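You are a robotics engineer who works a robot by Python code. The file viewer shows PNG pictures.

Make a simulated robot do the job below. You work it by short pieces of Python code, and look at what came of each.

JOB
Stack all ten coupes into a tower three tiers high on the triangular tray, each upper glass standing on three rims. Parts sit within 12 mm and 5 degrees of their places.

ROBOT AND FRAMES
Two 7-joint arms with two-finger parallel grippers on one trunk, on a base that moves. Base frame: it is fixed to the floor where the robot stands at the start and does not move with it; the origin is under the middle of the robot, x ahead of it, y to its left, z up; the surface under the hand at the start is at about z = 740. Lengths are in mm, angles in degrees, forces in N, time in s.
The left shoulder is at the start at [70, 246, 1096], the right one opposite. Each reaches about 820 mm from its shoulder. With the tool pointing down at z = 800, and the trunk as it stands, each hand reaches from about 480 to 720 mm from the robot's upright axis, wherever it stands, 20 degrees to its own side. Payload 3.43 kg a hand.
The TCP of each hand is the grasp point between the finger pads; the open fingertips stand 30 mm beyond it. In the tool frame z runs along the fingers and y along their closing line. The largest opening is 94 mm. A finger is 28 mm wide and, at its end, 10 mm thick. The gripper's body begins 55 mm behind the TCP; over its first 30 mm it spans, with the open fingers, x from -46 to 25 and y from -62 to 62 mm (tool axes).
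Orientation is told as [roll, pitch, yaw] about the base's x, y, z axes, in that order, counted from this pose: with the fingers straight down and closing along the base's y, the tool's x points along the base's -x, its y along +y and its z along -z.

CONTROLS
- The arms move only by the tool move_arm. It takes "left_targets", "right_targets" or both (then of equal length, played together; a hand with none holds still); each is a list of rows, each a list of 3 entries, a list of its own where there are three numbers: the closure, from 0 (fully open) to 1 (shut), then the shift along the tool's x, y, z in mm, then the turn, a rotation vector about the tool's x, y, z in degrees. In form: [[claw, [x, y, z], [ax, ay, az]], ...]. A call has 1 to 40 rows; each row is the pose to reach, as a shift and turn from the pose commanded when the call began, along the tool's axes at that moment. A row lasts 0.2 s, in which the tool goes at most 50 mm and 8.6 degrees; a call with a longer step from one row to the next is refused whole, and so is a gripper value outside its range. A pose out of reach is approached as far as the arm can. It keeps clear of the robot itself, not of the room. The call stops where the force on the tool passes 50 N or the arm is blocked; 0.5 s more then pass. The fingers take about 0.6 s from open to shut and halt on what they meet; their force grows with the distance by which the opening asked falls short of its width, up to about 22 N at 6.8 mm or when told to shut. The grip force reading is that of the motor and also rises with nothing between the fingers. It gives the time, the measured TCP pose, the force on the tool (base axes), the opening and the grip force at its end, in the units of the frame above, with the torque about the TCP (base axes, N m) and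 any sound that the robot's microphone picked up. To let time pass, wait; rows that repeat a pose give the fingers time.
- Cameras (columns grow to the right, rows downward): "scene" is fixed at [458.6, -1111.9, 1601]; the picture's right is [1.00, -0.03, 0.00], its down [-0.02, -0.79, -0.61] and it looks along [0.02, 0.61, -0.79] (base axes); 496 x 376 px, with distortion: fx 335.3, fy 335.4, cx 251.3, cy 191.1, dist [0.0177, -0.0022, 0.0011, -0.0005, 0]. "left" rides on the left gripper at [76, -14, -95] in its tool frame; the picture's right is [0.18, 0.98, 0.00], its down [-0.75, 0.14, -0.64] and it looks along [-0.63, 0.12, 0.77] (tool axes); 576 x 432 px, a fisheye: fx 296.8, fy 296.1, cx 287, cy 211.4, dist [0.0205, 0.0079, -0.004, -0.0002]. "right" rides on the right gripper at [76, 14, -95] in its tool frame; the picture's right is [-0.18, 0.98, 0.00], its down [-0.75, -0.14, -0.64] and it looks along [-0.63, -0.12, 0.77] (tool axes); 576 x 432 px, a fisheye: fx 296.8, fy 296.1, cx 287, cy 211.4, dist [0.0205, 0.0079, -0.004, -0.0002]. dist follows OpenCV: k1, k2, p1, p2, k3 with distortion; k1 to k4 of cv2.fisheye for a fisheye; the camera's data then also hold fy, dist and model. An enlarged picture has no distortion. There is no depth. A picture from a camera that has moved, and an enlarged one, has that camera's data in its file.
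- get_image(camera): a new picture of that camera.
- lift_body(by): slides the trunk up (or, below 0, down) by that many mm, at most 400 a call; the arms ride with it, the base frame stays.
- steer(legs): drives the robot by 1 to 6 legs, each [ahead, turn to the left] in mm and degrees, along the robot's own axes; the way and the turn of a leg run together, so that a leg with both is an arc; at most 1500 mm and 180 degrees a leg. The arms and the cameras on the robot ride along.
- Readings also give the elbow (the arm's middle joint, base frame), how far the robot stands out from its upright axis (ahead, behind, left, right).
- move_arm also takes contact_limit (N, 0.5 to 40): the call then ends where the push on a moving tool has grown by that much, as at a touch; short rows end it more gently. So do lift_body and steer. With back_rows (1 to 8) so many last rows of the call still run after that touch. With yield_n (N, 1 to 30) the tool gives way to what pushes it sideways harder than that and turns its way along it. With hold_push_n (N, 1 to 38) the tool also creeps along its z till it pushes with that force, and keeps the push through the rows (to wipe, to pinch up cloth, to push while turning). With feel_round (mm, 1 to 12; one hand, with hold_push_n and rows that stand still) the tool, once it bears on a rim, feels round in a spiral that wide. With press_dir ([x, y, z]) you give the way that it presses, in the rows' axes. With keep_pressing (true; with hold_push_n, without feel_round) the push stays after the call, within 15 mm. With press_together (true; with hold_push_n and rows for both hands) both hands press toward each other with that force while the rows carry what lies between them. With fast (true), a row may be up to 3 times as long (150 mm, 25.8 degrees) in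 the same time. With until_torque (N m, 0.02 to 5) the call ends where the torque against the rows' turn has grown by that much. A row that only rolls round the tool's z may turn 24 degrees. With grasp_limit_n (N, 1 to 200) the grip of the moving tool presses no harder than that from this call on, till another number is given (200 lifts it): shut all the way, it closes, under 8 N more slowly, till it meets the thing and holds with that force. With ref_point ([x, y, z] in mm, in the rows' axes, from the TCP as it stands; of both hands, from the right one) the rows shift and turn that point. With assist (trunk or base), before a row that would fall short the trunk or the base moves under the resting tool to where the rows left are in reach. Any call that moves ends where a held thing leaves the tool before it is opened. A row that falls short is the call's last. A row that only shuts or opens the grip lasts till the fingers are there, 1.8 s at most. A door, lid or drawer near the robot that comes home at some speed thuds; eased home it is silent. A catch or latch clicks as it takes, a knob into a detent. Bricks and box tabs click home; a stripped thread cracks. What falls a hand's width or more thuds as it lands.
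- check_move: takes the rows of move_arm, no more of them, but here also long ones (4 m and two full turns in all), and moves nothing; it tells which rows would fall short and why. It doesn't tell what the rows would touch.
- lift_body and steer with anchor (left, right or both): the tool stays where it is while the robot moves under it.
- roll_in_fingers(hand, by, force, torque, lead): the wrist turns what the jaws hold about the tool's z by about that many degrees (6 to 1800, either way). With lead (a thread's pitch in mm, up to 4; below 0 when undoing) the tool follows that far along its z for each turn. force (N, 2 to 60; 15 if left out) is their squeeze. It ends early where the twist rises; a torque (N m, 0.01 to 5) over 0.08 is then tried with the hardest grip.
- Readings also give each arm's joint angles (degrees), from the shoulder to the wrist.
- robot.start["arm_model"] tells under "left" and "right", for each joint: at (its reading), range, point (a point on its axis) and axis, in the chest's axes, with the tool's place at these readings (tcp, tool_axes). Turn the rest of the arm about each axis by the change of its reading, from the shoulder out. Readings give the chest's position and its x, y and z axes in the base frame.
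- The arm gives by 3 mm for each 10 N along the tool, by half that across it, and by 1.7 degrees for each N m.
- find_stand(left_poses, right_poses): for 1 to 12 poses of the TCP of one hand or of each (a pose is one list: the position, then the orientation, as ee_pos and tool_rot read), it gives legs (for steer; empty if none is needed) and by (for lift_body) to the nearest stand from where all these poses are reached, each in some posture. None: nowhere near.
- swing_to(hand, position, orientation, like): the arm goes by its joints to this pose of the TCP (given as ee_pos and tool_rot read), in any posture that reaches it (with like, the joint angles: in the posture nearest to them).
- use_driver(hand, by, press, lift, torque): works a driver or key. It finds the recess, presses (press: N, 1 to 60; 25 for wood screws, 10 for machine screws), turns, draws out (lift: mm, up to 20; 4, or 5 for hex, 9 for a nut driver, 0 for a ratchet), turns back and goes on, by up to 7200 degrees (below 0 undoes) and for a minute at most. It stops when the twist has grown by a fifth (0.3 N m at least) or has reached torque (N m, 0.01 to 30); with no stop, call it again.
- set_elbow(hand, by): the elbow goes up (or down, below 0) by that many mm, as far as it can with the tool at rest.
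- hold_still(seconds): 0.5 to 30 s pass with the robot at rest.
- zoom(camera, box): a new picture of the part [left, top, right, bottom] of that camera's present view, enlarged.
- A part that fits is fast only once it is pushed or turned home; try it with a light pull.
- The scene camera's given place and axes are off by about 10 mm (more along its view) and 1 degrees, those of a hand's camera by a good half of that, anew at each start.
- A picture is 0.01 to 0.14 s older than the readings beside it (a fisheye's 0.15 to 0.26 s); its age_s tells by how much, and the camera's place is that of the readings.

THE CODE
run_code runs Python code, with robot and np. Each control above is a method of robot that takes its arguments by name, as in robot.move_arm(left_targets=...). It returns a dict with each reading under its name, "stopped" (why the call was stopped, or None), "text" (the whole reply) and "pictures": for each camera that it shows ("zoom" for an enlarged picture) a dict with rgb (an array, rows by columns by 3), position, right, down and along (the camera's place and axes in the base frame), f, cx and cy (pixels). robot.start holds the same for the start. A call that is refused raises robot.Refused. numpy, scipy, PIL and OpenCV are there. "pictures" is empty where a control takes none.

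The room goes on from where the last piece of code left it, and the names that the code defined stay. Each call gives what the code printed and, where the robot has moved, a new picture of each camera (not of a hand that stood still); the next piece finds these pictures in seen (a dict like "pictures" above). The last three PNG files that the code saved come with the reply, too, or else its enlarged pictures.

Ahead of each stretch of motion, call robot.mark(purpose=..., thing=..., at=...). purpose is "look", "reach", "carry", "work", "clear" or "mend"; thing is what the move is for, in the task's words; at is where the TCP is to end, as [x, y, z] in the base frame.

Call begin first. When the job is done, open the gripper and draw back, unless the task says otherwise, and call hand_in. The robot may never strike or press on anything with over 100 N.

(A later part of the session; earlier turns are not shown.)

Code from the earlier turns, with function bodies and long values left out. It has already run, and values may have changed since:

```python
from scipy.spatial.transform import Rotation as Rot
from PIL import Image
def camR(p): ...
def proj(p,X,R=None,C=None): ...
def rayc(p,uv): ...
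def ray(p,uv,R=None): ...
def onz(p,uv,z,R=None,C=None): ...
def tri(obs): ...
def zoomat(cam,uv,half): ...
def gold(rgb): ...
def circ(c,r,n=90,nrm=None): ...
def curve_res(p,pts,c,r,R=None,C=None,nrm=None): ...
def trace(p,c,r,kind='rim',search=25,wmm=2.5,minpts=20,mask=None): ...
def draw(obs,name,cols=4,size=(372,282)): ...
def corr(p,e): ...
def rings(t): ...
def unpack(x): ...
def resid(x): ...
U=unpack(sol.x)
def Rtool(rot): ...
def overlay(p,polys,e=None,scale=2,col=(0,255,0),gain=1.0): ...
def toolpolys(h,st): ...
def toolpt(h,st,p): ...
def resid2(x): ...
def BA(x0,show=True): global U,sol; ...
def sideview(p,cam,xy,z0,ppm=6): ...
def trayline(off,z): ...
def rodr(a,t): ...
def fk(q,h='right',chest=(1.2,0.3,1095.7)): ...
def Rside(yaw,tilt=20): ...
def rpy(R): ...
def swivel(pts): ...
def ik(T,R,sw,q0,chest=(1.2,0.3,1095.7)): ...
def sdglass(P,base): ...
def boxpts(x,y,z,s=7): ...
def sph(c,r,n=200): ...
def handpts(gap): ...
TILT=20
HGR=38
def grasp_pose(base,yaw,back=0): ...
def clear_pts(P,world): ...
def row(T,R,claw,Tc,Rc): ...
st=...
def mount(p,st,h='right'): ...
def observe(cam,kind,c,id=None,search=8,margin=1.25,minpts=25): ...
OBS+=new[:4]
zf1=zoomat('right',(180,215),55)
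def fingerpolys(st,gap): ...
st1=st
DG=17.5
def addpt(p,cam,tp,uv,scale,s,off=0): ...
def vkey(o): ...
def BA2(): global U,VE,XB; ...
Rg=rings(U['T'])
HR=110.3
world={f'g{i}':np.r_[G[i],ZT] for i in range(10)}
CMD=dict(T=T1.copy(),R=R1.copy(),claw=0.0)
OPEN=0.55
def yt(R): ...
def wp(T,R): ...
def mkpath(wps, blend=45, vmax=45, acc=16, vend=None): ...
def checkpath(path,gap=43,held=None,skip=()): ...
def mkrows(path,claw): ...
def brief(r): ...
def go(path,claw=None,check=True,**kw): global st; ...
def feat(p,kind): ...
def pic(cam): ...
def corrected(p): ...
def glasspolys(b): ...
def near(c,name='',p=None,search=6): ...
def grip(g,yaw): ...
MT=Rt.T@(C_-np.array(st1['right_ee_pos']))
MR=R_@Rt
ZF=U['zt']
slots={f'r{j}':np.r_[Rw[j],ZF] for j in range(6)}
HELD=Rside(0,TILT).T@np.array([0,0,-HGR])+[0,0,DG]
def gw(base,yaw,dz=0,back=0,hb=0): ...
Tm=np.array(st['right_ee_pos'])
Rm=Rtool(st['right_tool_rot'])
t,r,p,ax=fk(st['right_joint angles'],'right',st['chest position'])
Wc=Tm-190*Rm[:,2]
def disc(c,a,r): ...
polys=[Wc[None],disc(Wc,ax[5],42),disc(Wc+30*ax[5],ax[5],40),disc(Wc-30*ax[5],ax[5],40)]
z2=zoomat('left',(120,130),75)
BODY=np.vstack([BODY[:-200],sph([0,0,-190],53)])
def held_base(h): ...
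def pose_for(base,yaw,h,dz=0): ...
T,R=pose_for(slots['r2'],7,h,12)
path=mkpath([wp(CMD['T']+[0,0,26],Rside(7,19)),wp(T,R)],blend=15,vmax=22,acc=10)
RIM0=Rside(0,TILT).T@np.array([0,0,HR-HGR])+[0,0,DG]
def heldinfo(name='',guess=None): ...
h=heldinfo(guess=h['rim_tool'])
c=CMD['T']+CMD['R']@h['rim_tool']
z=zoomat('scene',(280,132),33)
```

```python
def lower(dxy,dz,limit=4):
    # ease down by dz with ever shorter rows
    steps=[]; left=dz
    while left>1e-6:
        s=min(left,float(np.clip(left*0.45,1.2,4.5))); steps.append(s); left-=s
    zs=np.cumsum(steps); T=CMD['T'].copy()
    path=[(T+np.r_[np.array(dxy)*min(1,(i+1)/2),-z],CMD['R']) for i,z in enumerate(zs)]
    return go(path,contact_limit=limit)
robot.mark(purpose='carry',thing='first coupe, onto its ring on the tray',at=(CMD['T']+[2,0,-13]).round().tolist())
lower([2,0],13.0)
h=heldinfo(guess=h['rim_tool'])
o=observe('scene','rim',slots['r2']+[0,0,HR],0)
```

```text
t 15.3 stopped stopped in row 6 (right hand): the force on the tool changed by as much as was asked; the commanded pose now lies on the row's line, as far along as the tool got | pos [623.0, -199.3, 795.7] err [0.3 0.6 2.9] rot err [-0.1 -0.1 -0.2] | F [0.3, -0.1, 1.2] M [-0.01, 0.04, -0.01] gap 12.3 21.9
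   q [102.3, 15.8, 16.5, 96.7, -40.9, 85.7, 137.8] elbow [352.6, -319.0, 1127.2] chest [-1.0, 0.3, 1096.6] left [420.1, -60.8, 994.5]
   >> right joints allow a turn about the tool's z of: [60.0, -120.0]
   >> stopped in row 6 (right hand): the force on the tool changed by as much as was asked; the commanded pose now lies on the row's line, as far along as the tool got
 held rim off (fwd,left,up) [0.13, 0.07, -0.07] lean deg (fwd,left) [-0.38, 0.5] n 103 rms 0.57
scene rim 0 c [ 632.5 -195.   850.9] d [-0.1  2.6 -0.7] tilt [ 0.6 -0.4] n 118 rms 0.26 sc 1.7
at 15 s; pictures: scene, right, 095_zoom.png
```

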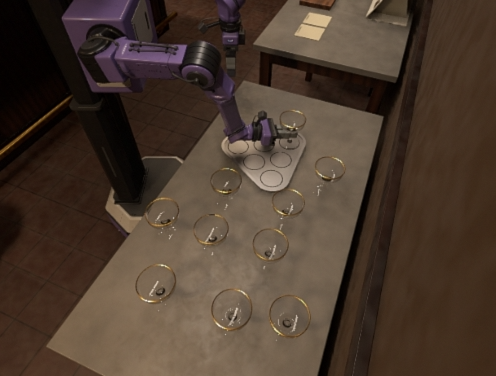

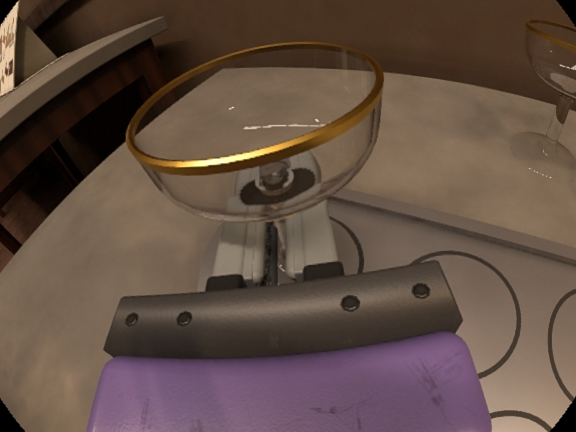

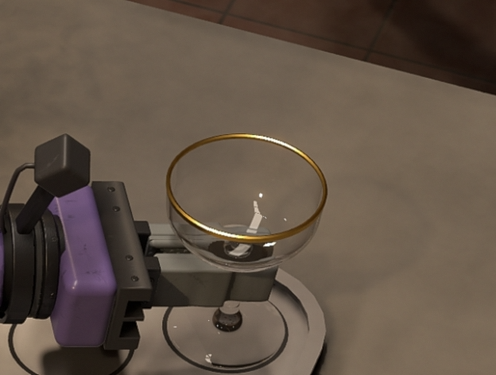

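```python
CMD['T']=np.array([622.7,-199.9,795.4])
world['r2']=np.array([633.0,-197.0,ZF+0.5])
f=np.array([np.cos(np.radians(7)),np.sin(np.radians(7)),0]); T=CMD['T'].copy()
path=mkpath([wp(T-35*f-[0,0,2],CMD['R']),wp(T-78*f+[0,0,4],Rside(5,12))],blend=20,vmax=32,acc=14)
print(checkpath(path[1:]))
robot.mark(purpose='clear',thing='first coupe',at=path[-1][0].round().tolist())
go([(T,CMD['R'])]+path,OPEN)
o=near(world['r2']+[0,0,HR],'r2'); o2=observe('scene','rim',slots['r2']+[0,0,HR],0)
```

```text
rows 5 hand (-0.2, 'r2') glass (99, None) left 96 wrist dist 389 462 minz 756
(-0.2, 99)
t 17.6 stopped None | pos [545.8, -209.1, 799.2] err [ 0.5  0.3 -0.2] rot err [ 0.1 -0.1 -0.2] | F [0.1, 0.8, -0.8] M [0.01, -0.01, -0.02] gap 42.0 0.0
   q [108.6, 18.9, 13.7, 114.8, -41.7, 94.1, 131.6] elbow [342.3, -333.2, 1157.7] chest [-0.9, 0.2, 1096.7] left [420.2, -60.9, 994.6]
   >> right joints allow a turn about the tool's z of: [70.0, -110.0]
r2 free [ 635.6 -195.9  852.8] tilt [-0.5 -0.4] level [ 635.4 -195.9  852.7] d [2.4 1.1 0.6] n 92 rms 0.38 0.52
scene rim 0 c [ 633.1 -194.9  850.9] d [ 0.6  2.7 -0.7] tilt [ 0.4 -0.1] n 119 rms 0.25 sc 1.7
at 18 s; pictures: scene, right, 100_zoom.png
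```

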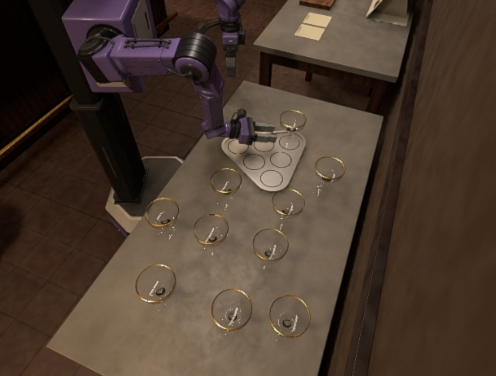

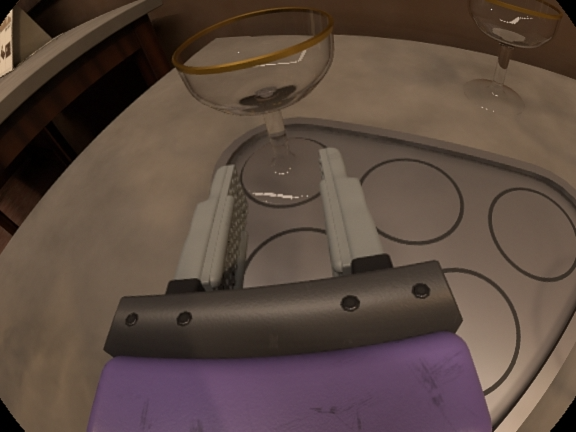

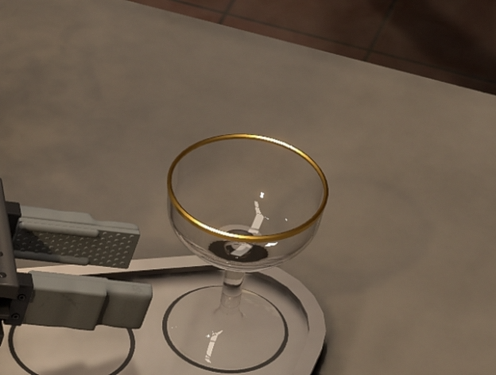

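```python
new=[observe('right','ring',np.r_[Rg[j],U['zt']],j,search=4) for j in (4,5)]
OBS+=[o for o in new if o and o['rms']<0.5]
BA2()
G=U['G'].copy(); Rg=rings(U['T']); ZT=U['zr']-HR; ZF=742.6
for k in world:
    if k[0]=='g': world[k]=np.r_[G[int(k[1])],ZT]
Tw=U['T'].copy(); Tw[3]=97.6; Rw=rings(Tw); slots={f'r{j}':np.r_[Rw[j],ZF] for j in range(6)}
o=near(world['r2']+[0,0,HR],'r2'); o2=observe('scene','rim',slots['r2']+[0,0,HR],0)
world['r2']=np.r_[(o['cl'][:2]+o2['c'][:2])/2,ZF]
path=mkpath([gw(world['g1'],-17,0,115),gw(world['g1'],-20,0,70)])
a,b=checkpath(path)
if a>12:
    robot.mark(purpose='reach',thing='second coupe',at=gw(world['g1'],-20)[:3].round().tolist())
    go(path); o=near(world['g1']+[0,0,HR],'g1')
```

```text
right ring 4 c [ 594.6 -286.6  742.4] d [0.8 0.3 1.1] tilt [-0.3  0.3] n 97 rms 0.18 sc 6.1
right ring 5 c [ 556.6 -375.2  743.1] d [0.7 0.4 1.8] tilt [-0.3  0.3] n 109 rms 0.1 sc 7.4
82.15400664909818 1114
E {'scene': array([ -0.9,  -3.5, -12.5,  -0.8,  -0.5,   1.2]), 'right': array([  0.7,  -3.3, -12.6,   0.4,  -0.7,  -0.4]), 'left': array([-3.2, -6.1, -4.8, -0. ,  0.2,  0. ])} 
  sd {'scene': array([1.4, 0.8, 2.2, 0. , 0.1, 0.1]), 'right': array([0.5, 0.4, 0.7, 0.1, 0.1, 0.1]), 'left': array([0.7, 0.5, 0.7, 0. , 0.1, 0.1])}
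G [[ 787.3 -248.6]
 [ 726.8 -422.4]
 [ 586.8 -553.3]
 [ 408.2 -474.2]
 [ 236.2 -586.4]
 [ 373.3 -642. ]
 [ 529.4 -688.6]
 [ 252.  -790.1]
 [ 433.  -853.1]
 [ 563.1 -869.5]] 
  sd [0.8 0.8]
zr 849.4762817861026 
  sd 0.6796577354818502
rr 45.24583344624076 
  sd 0.10375656696022498
T [ 542.7 -265.     6.7   96.2] 
  sd [0.4 0.4 0.1 0.2]
zt 742.4972467915761 
  sd 0.829010167993431
rt 37.53366541749445 
  sd 0.08191840788269823
[[ 440.7 -221.1]
 [ 536.2 -209.8]
 [ 631.8 -198.6]
 [ 498.2 -298.2]
 [ 593.8 -286.9]
 [ 555.8 -375.3]]
[[ 0.3 -0.3  0.8  0.   0.1 -0.2]
 [ 0.4  0.6 -0.1 -0.2  0.1 -0.1]
 [-0.8 -0.3 -0.6  0.2 -0.2  0.3]]
r2 free [ 634.8 -196.9  852.9] tilt [-0.2 -0.5] level [ 633.9 -197.   853.1] d [0.9 0.  1. ] n 92 rms 0.38 0.47
scene rim 0 c [ 633.1 -195.3  851.8] d [ 0.   2.3 -1.1] tilt [ 0.4 -0.1] n 119 rms 0.25 sc 1.7
rows 10 hand (12.5, 'r2') glass (99, None) left 96 wrist dist 389 478 minz 767
t 20.3 stopped None | pos [648.8, -394.6, 808.0] err [-0.7 -0.4  0.9] rot err [-0.1  0.   0.2] | F [-0.6, 0.4, 0.5] M [0.0, 0.02, 0.03] gap 42.0 0.2
   q [111.1, 30.3, 12.3, 92.3, -12.4, 61.5, 138.4] elbow [318.7, -386.9, 1161.4] chest [-1.0, 0.1, 1097.1] left [420.2, -61.0, 994.6]
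   >> right joints allow a turn about the tool's z of: [80.0, -150.0]
g1 free [ 727.4 -422.6  850.9] tilt [-0.5 -0.5] level [ 726.7 -422.3  851.1] d [-0.1  0.   1.6] n 88 rms 0.44 0.56
at 20 s; pictures: scene, right, 102_zoom.png, 103_zoom.png, 105_zoom.png
```

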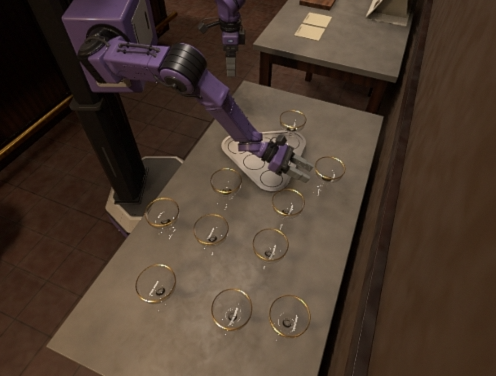

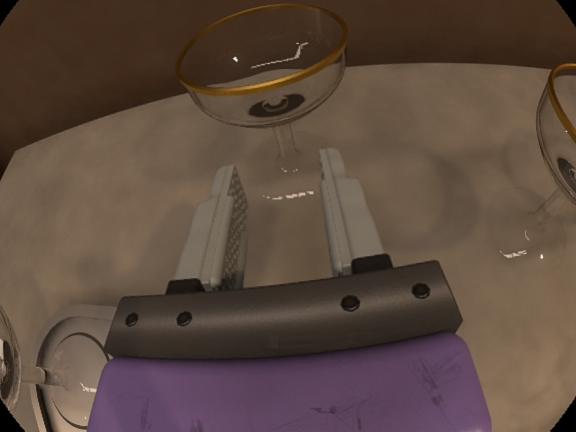

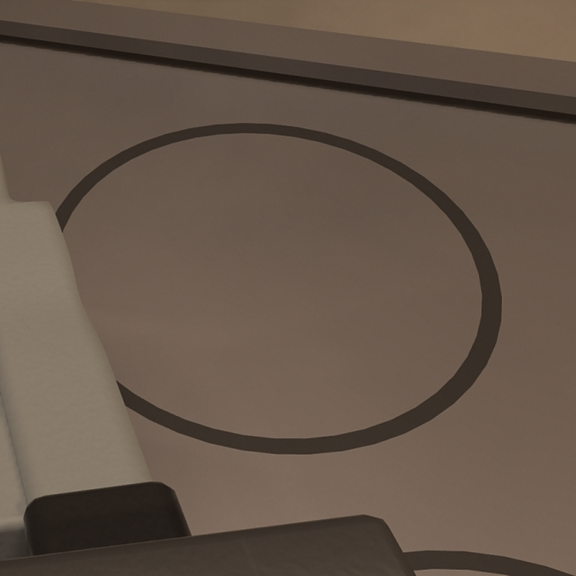

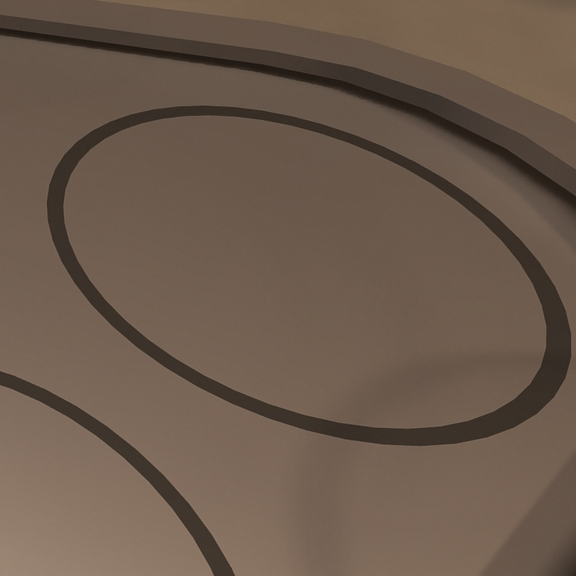

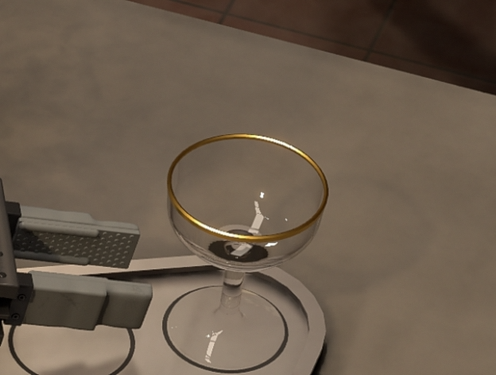

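```python
R_,C_=corr(zf1,U['E']['right']+VE[2]); Rt=Rtool(st1['right_tool_rot']); MT=Rt.T@(C_-np.array(st1['right_ee_pos'])); MR=R_@Rt; print(MT)
def grip(g,yaw):
    T,R=grasp_pose(world[g]+[0,0,0.5],yaw)
    path=mkpath([wp(T,R)],vmax=30,acc=14); a,b=checkpath(path)
    assert a>2
    n=len(path); go(path+[path[-1]],[OPEN]*n+[1.0])
grip('g1',-20); h0=heldinfo('gripped')
assert st['right_grip_force']>18 and 9<st['right_finger_gap']<14
b0=world.pop('g1')
path=mkpath([gw(b0,-20,46),gw(slots['r4'],-5,40,hb=25),gw(slots['r4'],-5,26,hb=22)],blend=25,vmax=38,acc=12)
a,b=checkpath(path,12,HELD)
if min(a,b)>8:
    robot.mark(purpose='carry',thing='second coupe, to the bottom tier on the tray',at=gw(slots['r4'],-5)[:3].round().tolist())
    go(path); h=heldinfo('carried')
```

```text
[ 86.7  16.6 -99.9]
rows 6 hand (9.6, 'g1') glass (99, None) left 183 wrist dist 478 547 minz 760
t 22.4 stopped None | pos [712.2, -416.9, 783.0] err [ 0.9 -0.2 -0.7] rot err [-0.1  0.   0.2] | F [-0.9, -0.3, 0.4] M [0.02, 0.04, 0.01] gap 11.5 21.7
   q [98.8, 28.0, 18.4, 70.0, -8.3, 48.0, 141.4] elbow [330.4, -373.0, 1105.7] chest [-1.1, 0.1, 1097.1] left [420.1, -60.9, 994.6]
   >> right joints allow a turn about the tool's z of: [110.0, -210.0]
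gripped held rim off (fwd,left,up) [0.79, 0.7, -0.37] lean deg (fwd,left) [0.08, 0.42] n 91 rms 0.53
rows 13 hand (41.4, 'r2') glass (18.2, 'r2') left 118 wrist dist 375 547 minz 760
t 25.6 stopped None | pos [556.2, -284.6, 812.9] err [-0.  -0.7  0.3] rot err [-0.1  0.2 -0.3] | F [0.9, -0.3, -2.1] M [-0.02, 0.04, 0.0] gap 11.5 22.2
   q [117.4, 27.9, 10.5, 117.0, -28.6, 78.8, 134.1] elbow [313.6, -378.5, 1188.8] chest [-0.7, -0.8, 1097.0] left [420.3, -61.0, 994.6]
   >> right joints allow a turn about the tool's z of: [70.0, -110.0]
carried held rim off (fwd,left,up) [0.91, 0.74, -0.37] lean deg (fwd,left) [-0.15, 0.73] n 81 rms 0.57
at 26 s; pictures: scene, right
```

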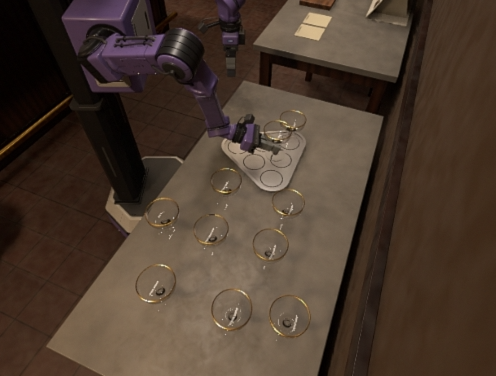

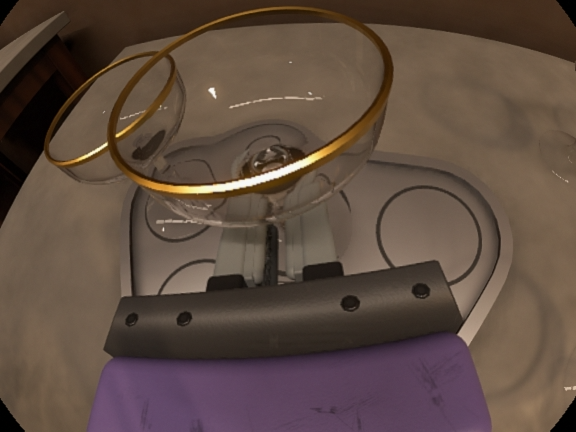

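```python
def setdown(slot,yaw,h,press=1.2,limit=4,hover=5):
    R=Rside(yaw,TILT); f=np.array([np.cos(np.radians(yaw)),np.sin(np.radians(yaw)),0])
    assert abs(h['lean'][0])<2 and abs(h['off'][2])<3 and abs(h['off'][0])<5
    Te=grasp_pose(slot,yaw)[0]-h['off'][0]*f-[0,0,h['off'][2]+press]
    A=CMD['T'].copy(); B=Te+[0,0,hover+press]; n=max(1,int(np.ceil(np.linalg.norm(B-A)/5.0)))
    path=[(A+(B-A)*(i+1)/n,R) for i in range(n)]+[(Te+[0,0,(hover+press)*k],R) for k in (0.52,0.22,0)]
    r=go(path,contact_limit=limit)
    if r['stopped']:
        m=np.array(r['right_ee_pos'])
        if np.linalg.norm(m[:2]-Te[:2])<2.5 and m[2]<B[2]: CMD['T']=np.r_[Te[:2],m[2]-0.3]
    print('expected touch z',round(Te[2]+press,1),'got',r['right_ee_pos'][2])
    return Te
Te=setdown(slots['r4'],-5,h)
o2=observe('scene','rim',slots['r4']+[0,0,HR],0)
```

```text
t 28.4 stopped stopped in row 9 (right hand): the force on the tool changed by as much as was asked; the commanded pose now lies on the row's line, as far along as the tool got | pos [577.8, -285.3, 787.2] err [0.6 0.4 1.4] rot err [-0.   0.1 -0.1] | F [0.7, 0.0, 1.2] M [0.03, 0.0, -0.02] gap 11.5 22.5
   q [111.5, 26.0, 12.2, 109.5, -28.2, 76.7, 136.6] elbow [326.7, -368.1, 1165.9] chest [-0.3, -1.5, 1095.2] left [420.0, -60.9, 994.5]
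   >> right joints allow a turn about the tool's z of: [70.0, -120.0]
   >> stopped in row 9 (right hand): the force on the tool changed by as much as was asked; the commanded pose now lies on the row's line, as far along as the tool got
expected touch z 787.0 got 787.2
scene rim 0 c [ 593.7 -283.4  851.1] d [-0.8  3.9 -1.8] tilt [ 0.6 -0.1] n 103 rms 0.3 sc 1.8
at 28 s; pictures: scene, right, 119_zoom.png
```

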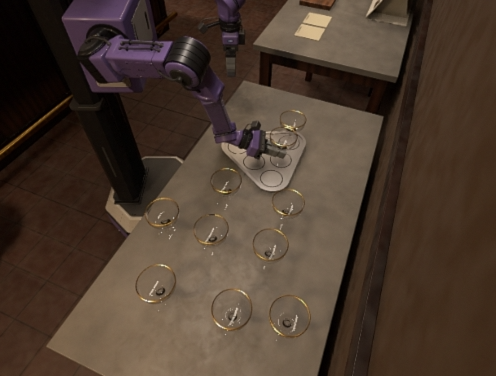

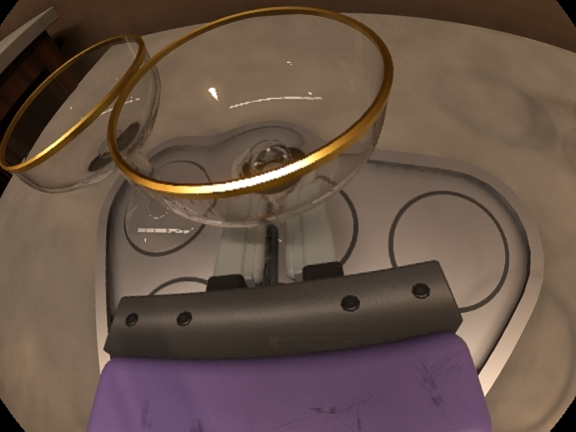

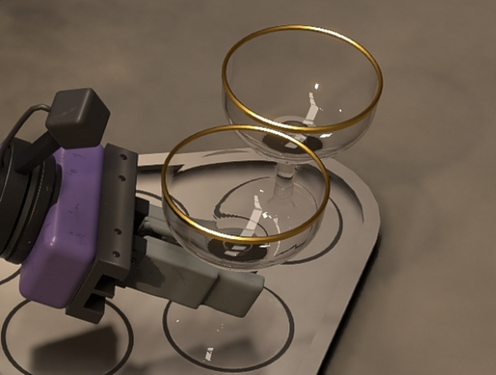

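```python
def predict(path,step=2):
    q=np.array(st['right_joint angles']); ch=st['chest position']; sw=swivel(fk(q,'right',ch)[2]); out=[]
    for T,R in path:
        q,e=ik(T,R,sw,q,ch); p=fk(q,'right',ch)[2]
        seg=np.vstack([np.linspace(p[3],p[5],14)[:-1],np.linspace(p[1],p[3],8)]); c=clear_pts(seg,world)
        out.append((q.round(),p[3].round(),round(e,1),round(c[0]-55),c[1]))
    print('swivel',round(sw))
    for o in out[::-1][::step][::-1]: print('   ',*o)
def release(name,slot,thing,back=70):
    world[name]=np.array(slot,float); T=CMD['T'].copy(); R=CMD['R']
    path=mkpath([wp(T-back*R[:,2],R)],vmax=32,acc=14); a,b=checkpath(path); assert a>2
    robot.mark(purpose='clear',thing=thing,at=path[-1][0].round().tolist())
    go([(T,R)]+path,OPEN)
    o=near(world[name]+[0,0,HR],name,search=4)
    if o and o['n']>50 and np.linalg.norm(o['cl']-world[name]-[0,0,HR])<6: world[name][:2]=o['cl'][:2]
    else: raise RuntimeError('placed coupe not where expected')
    return o
o=release('r4',slots['r4'],'second coupe')
path=mkpath([np.r_[430,-335,818,-40,20],gw(world['g3'],-65,0,90),gw(world['g3'],-65,0,70)],blend=[60,20],acc=18)
a,b=checkpath(path); predict(path)
print(robot.check_move(right_targets=mkrows(path,OPEN))['text'])
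```

```text
rows 6 hand (10.0, 'r4') glass (99, None) left 128 wrist dist 344 410 minz 763
t 30.6 stopped None | pos [511.4, -280.2, 812.4] err [-0.3 -0.2  1.6] rot err [-0.   0.2 -0.2] | F [0.3, -0.3, 0.1] M [0.0, -0.02, -0.01] gap 42.6 0.0
   q [118.2, 27.6, 7.9, 124.9, -33.5, 88.4, 132.0] elbow [313.6, -377.0, 1194.4] chest [-0.1, -1.5, 1095.2] left [420.2, -60.9, 994.6]
   >> right joints allow a turn about the tool's z of: [70.0, -110.0]
r4 free [ 592.7 -287.4  854.5] tilt [-0.3 -0.8] level [ 592.1 -287.4  854.6] d [-2.4 -0.2  1.7] n 73 rms 0.41 0.64
rows 13 hand (15.1, 'r4') glass (99, None) left 120 wrist dist 308 344 minz 784
swivel 26
    [118.  27.   8. 125. -33.  90. 132.] [ 313. -376. 1192.] 0.0 255 g3
    [118.  25.   9. 129. -26.  99. 130.] [ 318. -364. 1193.] 0.0 280 g3
    [117.  21.  10. 131. -14. 108. 132.] [ 325. -347. 1195.] 0.0 44 None
    [117.  19.  11. 132.  -2. 114. 136.] [ 329. -334. 1195.] 0.0 44 None
    [117.  18.  12. 132.   9. 115. 140.] [ 331. -331. 1193.] 0.0 44 None
    [116.  19.  11. 132.  16. 115. 143.] [ 329. -338. 1191.] 0.0 44 None
    [116.  23.  10. 130.  13. 115. 142.] [ 325. -354. 1186.] 0.0 295 g3
every row is in reach
at 31 s; pictures: scene, right
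```

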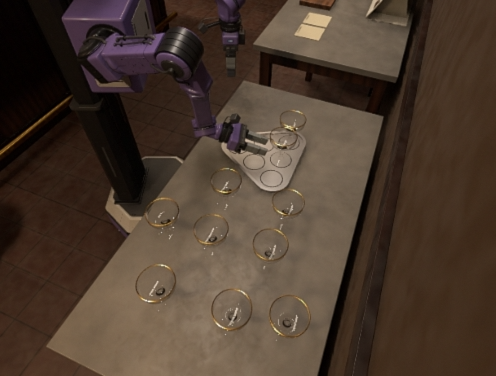

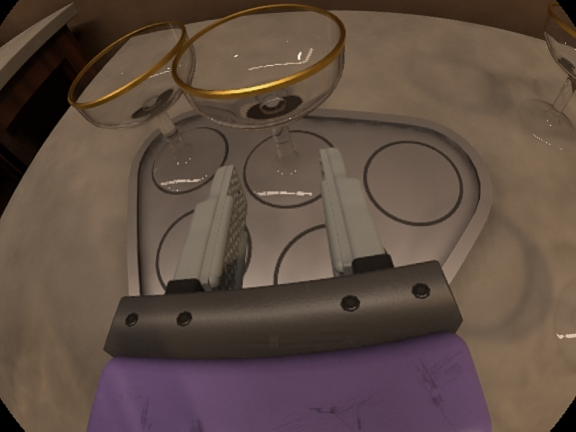

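```python
world['r4'][:2]=[593.6,-286.6]
t,r,p,ax=fk(st['right_joint angles'],'right',st['chest position']); Wc=p[5]
camc=toolpt('right',st,[88,16,-108])
polys=[Wc[None],camc[None],p[3][None],np.array([Wc,Wc-300*ax[4]])]+[disc(Wc-d*ax[4],ax[4],40) for d in (60,100,140)]
z=zoomat('scene',(212,100),48); Image.fromarray(overlay(z,polys,U['E']['scene'],gain=1.7)).save('a.png')
Image.fromarray(overlay(pic('left'),polys,U['E']['left'],gain=1.8)).save('b.png')
for q in (st['right_joint angles'],[117,19,11,132,-2,114,136],[116,19,11,132,16,115,143]):
    t,r,p,ax=fk(q); c=t+r@[88,16,-108]; d=c-p[5]; print('cam to forearm axis',np.linalg.norm(np.cross(d,ax[4])),'along',-d@ax[4],'bend',np.degrees(np.arccos(ax[4]@ax[6])))
```

```text
cam to forearm axis 104.28969257810621 along 62.046991572270784 bend 74.26651085305156
cam to forearm axis 77.22668692905366 along 93.60537808729556 bend 93.13803037805793
cam to forearm axis 78.00166723513841 along 92.95836390457706 bend 93.82157507103243
at 31 s; pictures: a.png, b.png
```

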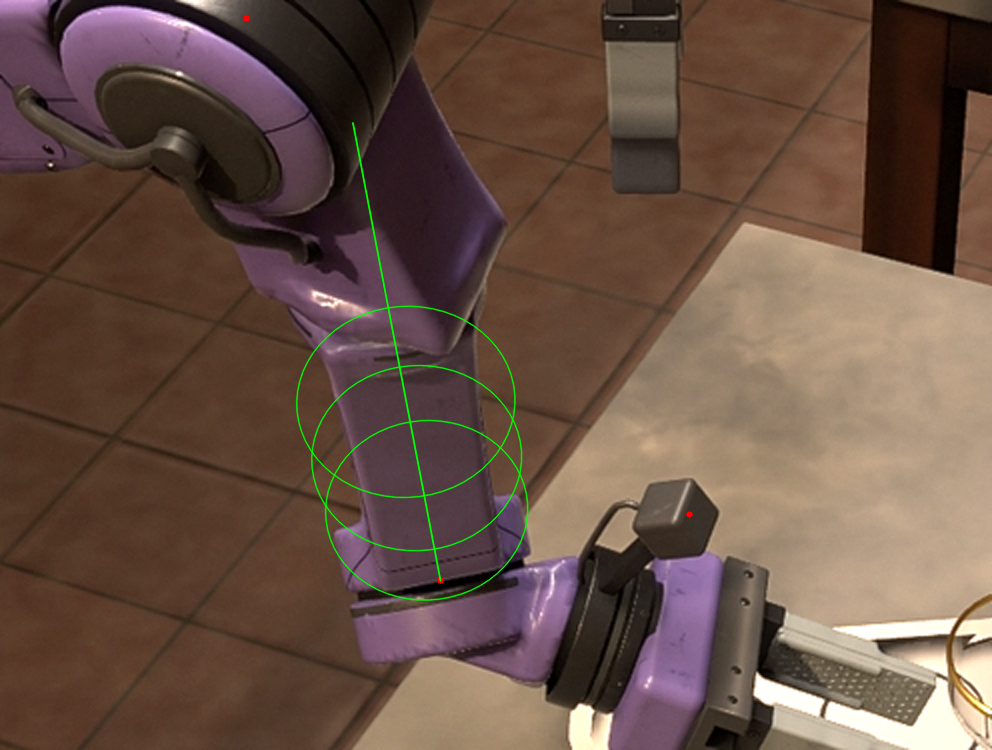

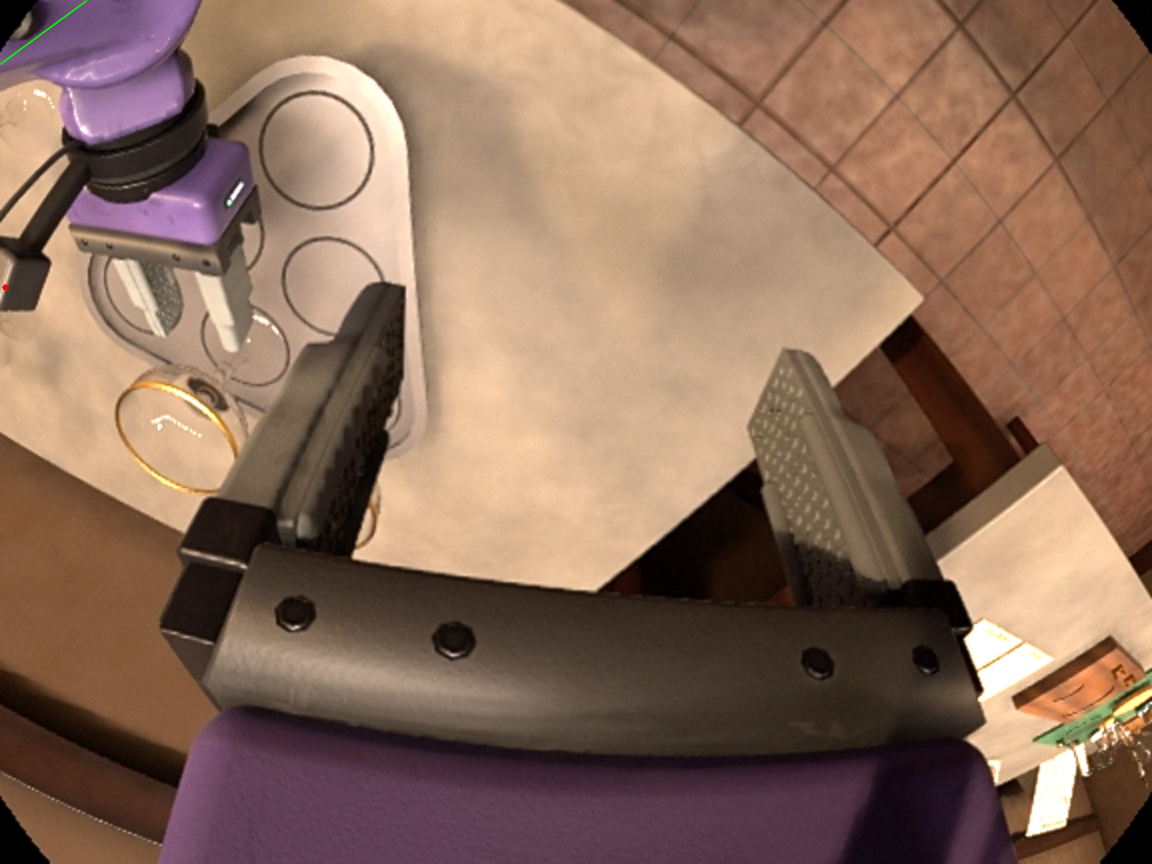

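```python
def reachpath(g,yaw,wps,blend,back=85):
    return mkpath(wps+[gw(world[g],yaw,0.5,back),gw(world[g],yaw,0.5)],blend=list(blend)+[35],acc=18,vend=8)
def take(g,path,thing):
    robot.mark(purpose='reach',thing=thing,at=path[-1][0].round().tolist())
    go(path+[path[-1]],[OPEN]*len(path)+[1.0])
    h=heldinfo('gripped')
    assert not st['stopped'] and st['right_grip_force']>18 and 9<st['right_finger_gap']<12
    return world.pop(g),h
path=reachpath('g3',-60,[np.r_[430,-335,818,-36,20]],[60])
a,b=checkpath(path); assert a>8
b0,h0=take('g3',path,'third coupe')
path=mkpath([gw(b0,-58,36),gw(slots['r5'],-10,30,hb=38),gw(slots['r5'],-10,12,hb=12)],blend=25,vmax=38,acc=13)
a,b=checkpath(path,12,HELD)
for T,R in path: print((T+R@HELD),end=' ')
```

```text
rows 15 hand (9.6, 'g3') glass (99, None) left 129 wrist dist 297 349 minz 760
t 34.4 stopped None | pos [400.6, -459.5, 783.4] err [ 0.7  0.4 -0.3] rot err [0.1 0.1 0. ] | F [-0.3, 0.5, -0.2] M [0.0, -0.01, 0.01] gap 12.0 21.7
   q [113.8, 41.6, 6.4, 123.5, -9.1, 112.8, 129.7] elbow [282.1, -438.4, 1158.5] chest [-0.2, -1.5, 1094.8] left [420.2, -60.9, 994.6]
   >> right joints allow a turn about the tool's z of: [80.0, -220.0]
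gripped held rim off (fwd,left,up) [1.56, 0.52, -0.39] lean deg (fwd,left) [0.13, 0.22] n 75 rms 0.56
Traceback (most recent call last):
  File "code32", line 12, in <module>
    b0,h0=take('g3',path,'third coupe')
          ~~~~^^^^^^^^^^^^^^^^^^^^^^^^^
  File "code32", line 8, in take
    assert not st['stopped'] and st['right_grip_force']>18 and 9<st['right_finger_gap']<12
           ^^^^^^^^^^^^^^^^^^^^^^^^^^^^^^^^^^^^^^^^^^^^^^^^^^^^^^^^^^^^^^^^^^^^^^^^^^^^^^^
AssertionError
at 34 s; pictures: scene, right
```

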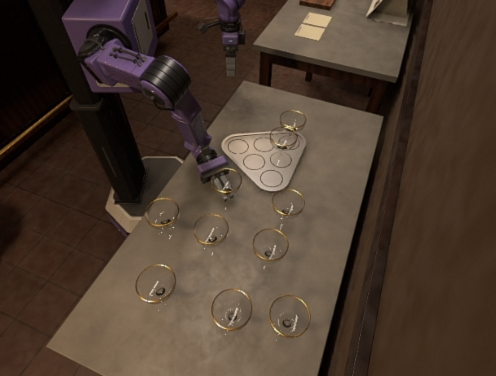

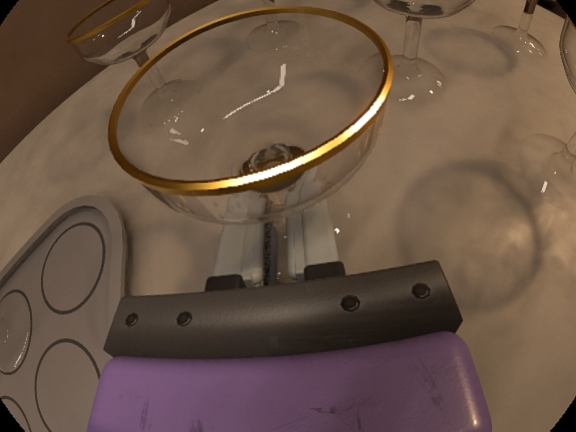

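```python
def take(g,path,thing):
    robot.mark(purpose='reach',thing=thing,at=path[-1][0].round().tolist())
    go(path+[path[-1]],[OPEN]*len(path)+[1.0])
    h=heldinfo('gripped')
    assert not st['stopped'] and st['right_grip_force']>18 and 9<st['right_finger_gap']<13
    return world.pop(g),h
b0=world.pop('g3')
path=mkpath([gw(b0,-57,42),gw(slots['r5'],-14,38,hb=45),gw(slots['r5'],-10,24,hb=18)],blend=25,vmax=38,acc=13)
a,b=checkpath(path,12,HELD)
assert min(a,b)>8
robot.mark(purpose='carry',thing='third coupe, to the bottom tier on the tray',at=gw(slots['r5'],-10)[:3].round().tolist())
go(path); h=heldinfo('carried')
c=CMD['T']+CMD['R']@h['rim_tool']; o=observe('scene','rim',c,0); o=observe('left','rim',c,0); o=observe('left','rim',world['r4']+[0,0,HR],0)
```

```text
rows 14 hand (39.7, 'r4') glass (13.1, 'r4') left 173 wrist dist 314 365 minz 760
t 37.6 stopped None | pos [521.9, -369.9, 810.5] err [-0.1  1.  -0.1] rot err [0.  0.2 0.1] | F [0.1, -0.2, -1.2] M [-0.01, 0.01, -0.02] gap 12.0 22.3
   q [123.1, 38.5, -0.4, 120.4, -37.7, 78.5, 136.7] elbow [276.5, -427.8, 1194.8] chest [0.6, -0.8, 1094.3] left [420.4, -61.1, 994.6]
   >> right joints allow a turn about the tool's z of: [60.0, -150.0]
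carried held rim off (fwd,left,up) [1.75, 0.65, -0.37] lean deg (fwd,left) [-0.24, 0.55] n 81 rms 0.66
scene rim 0 c [ 538.9 -369.3  874.5] d [-1.1  4.2 -2. ] tilt [0.8 0.1] n 106 rms 0.36 sc 2.0
left rim 0 c [ 538.3 -374.6  876.1] d [-1.8 -1.2 -0.4] tilt [ 0.1 -0.5] n 82 rms 0.75 sc 6.9
left rim 0 c [ 593.7 -286.5  853.7] d [0.1 0.1 0.8] tilt [-0.1 -0.1] n 100 rms 0.67 sc 5.1
at 38 s; pictures: scene, right, 135_zoom.png, 136_zoom.png, 137_zoom.png
```

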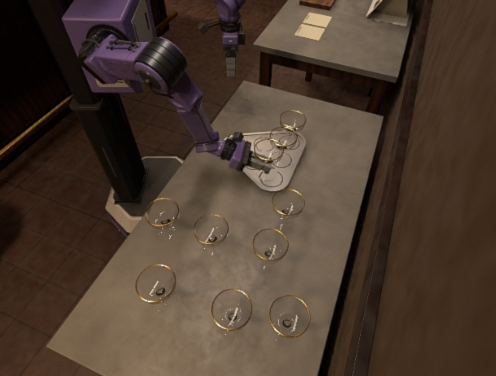

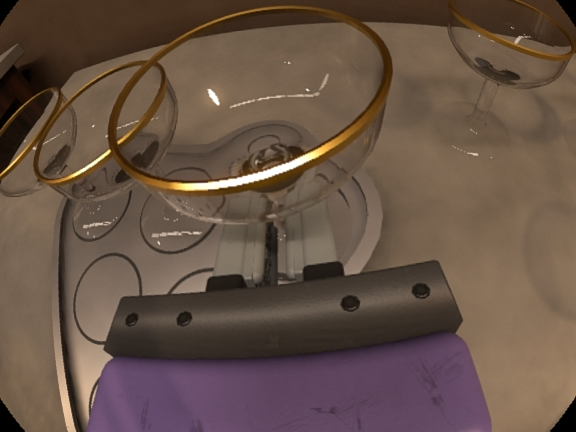

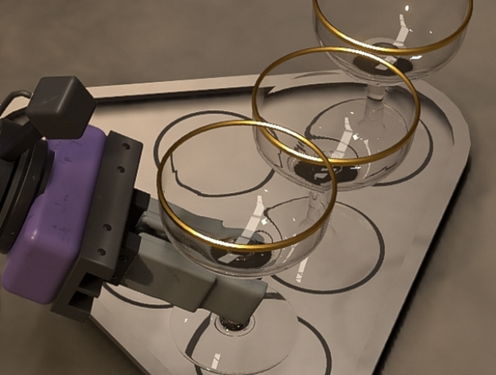

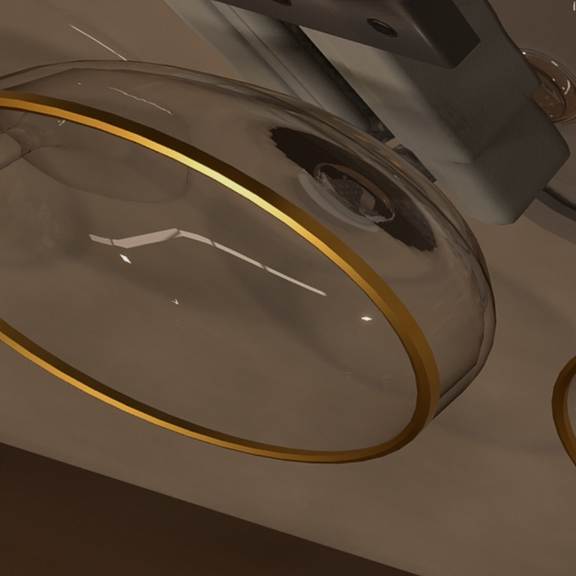

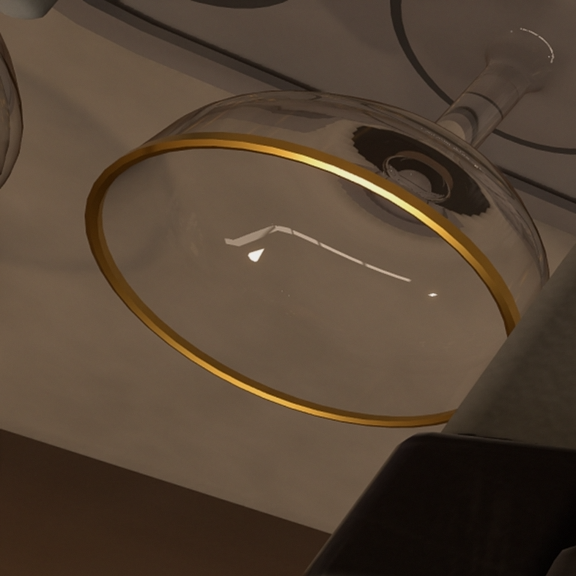

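```python
def put(name,yaw,h,thing,back=70):
    h=dict(h); h['off']=h['off']-[0.9,0,0]
    Te=setdown(slots[name],yaw,h)
    m=np.array(st['right_ee_pos'])
    assert np.linalg.norm(m[:2]-Te[:2])<2.5 and abs(m[2]-Te[2]-1.2)<2.5 and st['right_wrist_force'][2]>-0.6, 'not seated'
    o=release(name,slots[name],thing,back)
    world[name][:2]=(world[name][:2]+slots[name][:2])/2
    return o
put('r5',-10,h,'third coupe')
o=observe('left','rim',world['r5']+[0,0,HR],0); o=observe('scene','rim',world['r5']+[0,0,HR],0); print(slots['r5'],world['r5'])
path=reachpath('g2',-22,[np.r_[468,-440,816,-15,20]],[50],back=95)
a,b=checkpath(path); a,b=checkpath(path,skip=('g2',)); predict(path,3)
```

```text
t 40.4 stopped stopped in row 9 (right hand): the force on the tool changed by as much as was asked; the commanded pose now lies on the row's line, as far along as the tool got | pos [539.4, -373.7, 788.4] err [0.5 0.2 2.6] rot err [-0.   0.   0.1] | F [0.5, 0.2, 0.6] M [-0.01, -0.06, -0.02] gap 12.0 22.1
   q [116.3, 38.1, 3.3, 113.7, -37.7, 77.2, 138.2] elbow [287.7, -423.6, 1171.6] chest [0.2, -0.6, 1094.3] left [420.0, -60.9, 994.5]
   >> right joints allow a turn about the tool's z of: [60.0, -160.0]
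   >> stopped in row 9 (right hand): the force on the tool changed by as much as was asked; the commanded pose now lies on the row's line, as far along as the tool got
expected touch z 787.0 got 788.4
rows 6 hand (9.0, 'r5') glass (99, None) left 188 wrist dist 326 391 minz 765
t 42.5 stopped None | pos [473.8, -362.8, 811.5] err [-0.3 -0.3 -0.5] rot err [-0.1  0.1  0.2] | F [-0.1, 1.3, 0.3] M [0.0, -0.01, 0.0] gap 42.0 0.1
   q [124.4, 40.4, -4.3, 128.4, -44.3, 87.7, 132.5] elbow [267.2, -437.1, 1194.4] chest [0.3, -0.7, 1094.3] left [420.1, -61.0, 994.6]
   >> right joints allow a turn about the tool's z of: [70.0, -150.0]
r5 free [ 554.8 -377.1  854.8] tilt [-0.3 -0.8] level [ 553.9 -377.   855.1] d [-2.  -0.1  2.2] n 82 rms 0.4 0.62
left rim 0 c [ 556.  -376.7  853.3] d [1.  0.3 0.4] tilt [-0.1 -0.1] n 120 rms 0.78 sc 5.5
scene rim 0 c [ 556.  -373.7  851.2] d [ 1.   3.3 -1.7] tilt [ 0.7 -0.2] n 105 rms 0.25 sc 1.9
[ 555.9 -376.9  742.6] [ 554.9 -377.   742.6]
rows 10 hand (7.3, 'r5') glass (99, None) left 188 wrist dist 326 477 minz 760
rows 10 hand (7.3, 'r5') glass (99, None) left 188 wrist dist 326 477 minz 760
swivel 24
    [125.  41.  -5. 128. -44.  87. 133.] [ 263. -440. 1195.] 0.0 305 g4
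    [135.  51. -16. 121. -45.  74. 139.] [ 214. -478. 1198.] 0.0 129 g4
    [123.  52.  -5. 101. -38.  62. 147.] [ 234. -477. 1165.] 0.0 105 g4
    [115.  51.   1.  92. -36.  57. 150.] [ 248. -471. 1145.] 0.0 114 g4
at 42 s; pictures: scene, right, 144_zoom.png, 145_zoom.png
```

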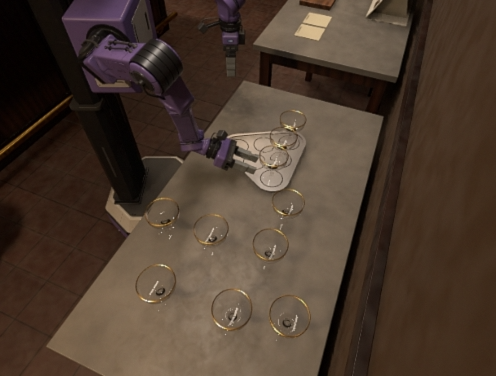

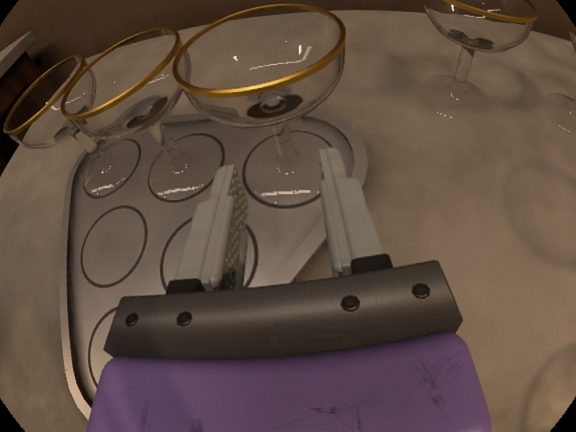

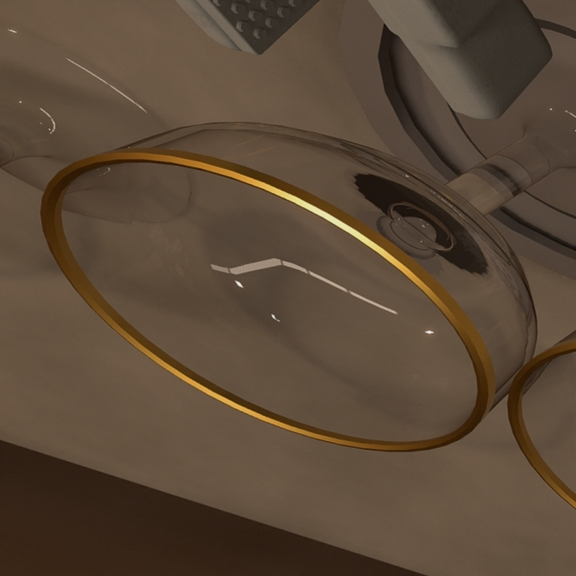

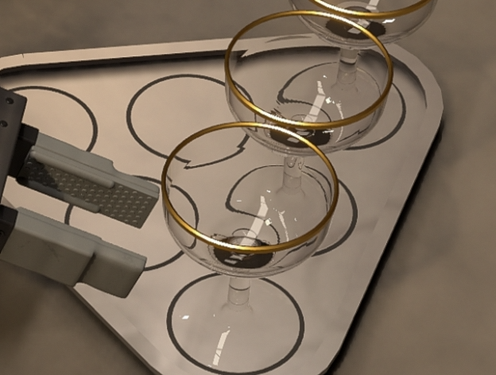

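```python
world['r5'][:2]=[556,-376.7]
path=reachpath('g2',-23,[np.r_[444,-375,820,-15,20],np.r_[448,-470,820,-22,20]],[25,50],back=95)
a,b=checkpath(path[1:],skip=('g2',)); predict(path,4); assert a>11
b0,h0=take('g2',path,'fourth coupe')
path=mkpath([gw(b0,-23,34,hb=10),gw([425,-480,ZF],-24,36),gw([420,-290,ZF],-18,36),gw(slots['r1'],-15,22,hb=22)],blend=[22,75,70],vmax=42,acc=13)
a,b=checkpath(path,12,HELD); predict(path,4)
```

```text
rows 11 hand (16.3, 'r5') glass (99, None) left 188 wrist dist 307 476 minz 760
swivel 24
    [133.  48. -14. 130. -45.  87. 133.] [ 228. -466. 1203.] 0.0 240 g4
    [127.  52.  -9. 106. -37.  65. 145.] [ 228. -477. 1176.] 0.0 97 g4
    [115.  51.   2.  92. -34.  57. 149.] [ 250. -470. 1145.] 0.0 115 g4
t 46.0 stopped None | pos [571.8, -546.4, 783.1] err [ 0.1  0.4 -0.6] rot err [0.1 0.1 0.1] | F [-0.3, 1.2, 0.4] M [-0.05, 0.03, 0.0] gap 11.9 21.7
   q [114.6, 46.3, -2.0, 91.9, -33.7, 58.6, 153.7] elbow [264.9, -457.7, 1150.7] chest [0.3, -0.5, 1094.1] left [420.1, -60.8, 994.6]
   >> right joints allow a turn about the tool's z of: [50.0, -280.0]
gripped held rim off (fwd,left,up) [1.14, 0.78, 0.71] lean deg (fwd,left) [0.01, 0.48] n 87 rms 0.54
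rows 17 hand (41.5, 'r5') glass (24.4, 'r4') left 50 wrist dist 269 476 minz 760
swivel 18
    [117.  46.  -3.  94. -33.  59. 153.] [ 262. -456. 1158.] 0.0 161 g4
    [134.  47. -18. 117. -39.  74. 145.] [ 228. -464. 1207.] 0.0 133 g4
    [126.  37. -10. 139. -44. 106. 130.] [ 271. -426. 1204.] 0.0 44 None
    [118.   4.  12. 133. -12. 107. 139.] [ 340. -262. 1203.] 0.0 44 None
    [117.  -1.  16. 123.  -3.  97. 140.] [ 341. -234. 1199.] 0.0 44 None
at 46 s; pictures: scene, right
```

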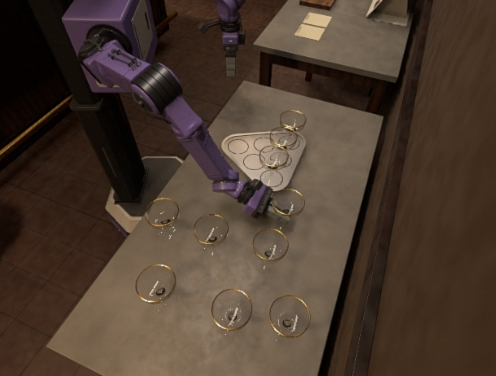

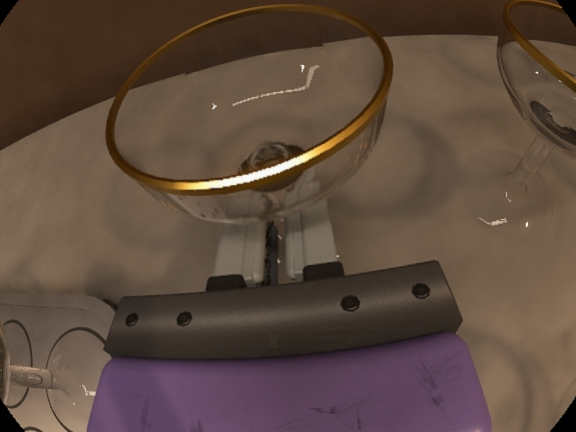

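```python
path=mkpath([gw(b0,-23,34,hb=10),gw([425,-475,ZF],-14,34),gw([420,-290,ZF],16,34),gw(slots['r1'],16,18,hb=20)],blend=[22,75,70],vmax=42,acc=13)
a,b=checkpath(path,12,HELD); predict(path,4); assert min(a,b)>15
robot.mark(purpose='carry',thing='fourth coupe, to the bottom tier on the tray',at=gw(slots['r1'],16)[:3].round().tolist())
go(path); h=heldinfo('carried')
assert not st['stopped'] and np.abs(h['off']-h0['off']).max()<1.5
print([np.linalg.norm(slots['r1'][:2]-world[k][:2]) for k in ('r2','r4')])
put('r1',16,h0,'fourth coupe',back=90)
```

```text
rows 19 hand (42.2, 'r5') glass (15.5, 'r4') left 109 wrist dist 287 476 minz 760
swivel 18
    [126.  46. -10. 102. -35.  61. 152.] [ 248. -458. 1187.] 0.0 146 g4
    [142.  52. -29. 126. -57.  78. 142.] [ 194. -483. 1210.] 0.0 78 g4
    [137.  49. -24. 136. -72.  83. 134.] [ 213. -474. 1206.] 0.0 220 g4
    [122.  30.  -3. 132. -61.  86. 135.] [ 298. -394. 1200.] 0.0 44 None
    [118.  21.   4. 125. -50.  83. 139.] [ 323. -350. 1195.] 0.0 44 None
t 50.4 stopped None | pos [500.9, -219.4, 803.8] err [-0.2 -0.3 -0.8] rot err [-0.   0.1  0. ] | F [0.0, -0.4, -0.6] M [0.0, 0.02, 0.0] gap 11.9 21.7
   q [113.4, 42.4, 15.2, 124.6, -51.5, 71.8, 124.9] elbow [283.4, -436.0, 1153.0] chest [0.5, -0.8, 1094.2] left [420.3, -61.1, 994.5]
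   >> right joints allow a turn about the tool's z of: [70.0, -180.0]
carried held rim off (fwd,left,up) [1.07, 0.95, 0.45] lean deg (fwd,left) [0.26, 0.56] n 83 rms 0.57
[np.float64(98.21015614645322), np.float64(96.52612263915807)]
t 52.7 stopped stopped in row 8 (right hand): the force on the tool changed by as much as was asked; the commanded pose now lies on the row's line, as far along as the tool got | pos [520.3, -214.6, 787.5] err [ 0.2 -1.   2.8] rot err [-0.   0.1 -0.1] | F [0.2, 0.7, 0.5] M [0.0, 0.05, -0.03] gap 11.9 21.9
   q [108.8, 39.7, 18.3, 119.0, -50.6, 70.7, 127.0] elbow [294.0, -425.5, 1140.9] chest [0.2, -0.6, 1094.1] left [420.0, -60.8, 994.5]
   >> right joints allow a turn about the tool's z of: [60.0, -170.0]
   >> stopped in row 8 (right hand): the force on the tool changed by as much as was asked; the commanded pose now lies on the row's line, as far along as the tool got
expected touch z 785.9 got 787.5
rows 6 hand (9.6, 'r1') glass (99, None) left 112 wrist dist 291 369 minz 764
t 54.9 stopped None | pos [438.9, -237.9, 818.0] err [ 0.1 -1.   0. ] rot err [ 0.   0.1 -0. ] | F [0.1, 0.7, 0.4] M [-0.01, 0.01, 0.0] gap 42.1 0.1
   q [120.7, 50.9, 4.5, 136.0, -60.3, 76.1, 119.5] elbow [241.5, -467.5, 1164.1] chest [0.4, -0.6, 1094.2] left [420.2, -60.9, 994.6]
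   >> right joints allow a turn about the tool's z of: [70.0, -220.0]
r1 free [ 534.6 -208.4  854.8] tilt [-0.2 -0.7] level [ 534.4 -208.3  854.5] d [-1.7  0.8  1.6] n 79 rms 0.38 0.4
at 55 s; pictures: scene, right
```

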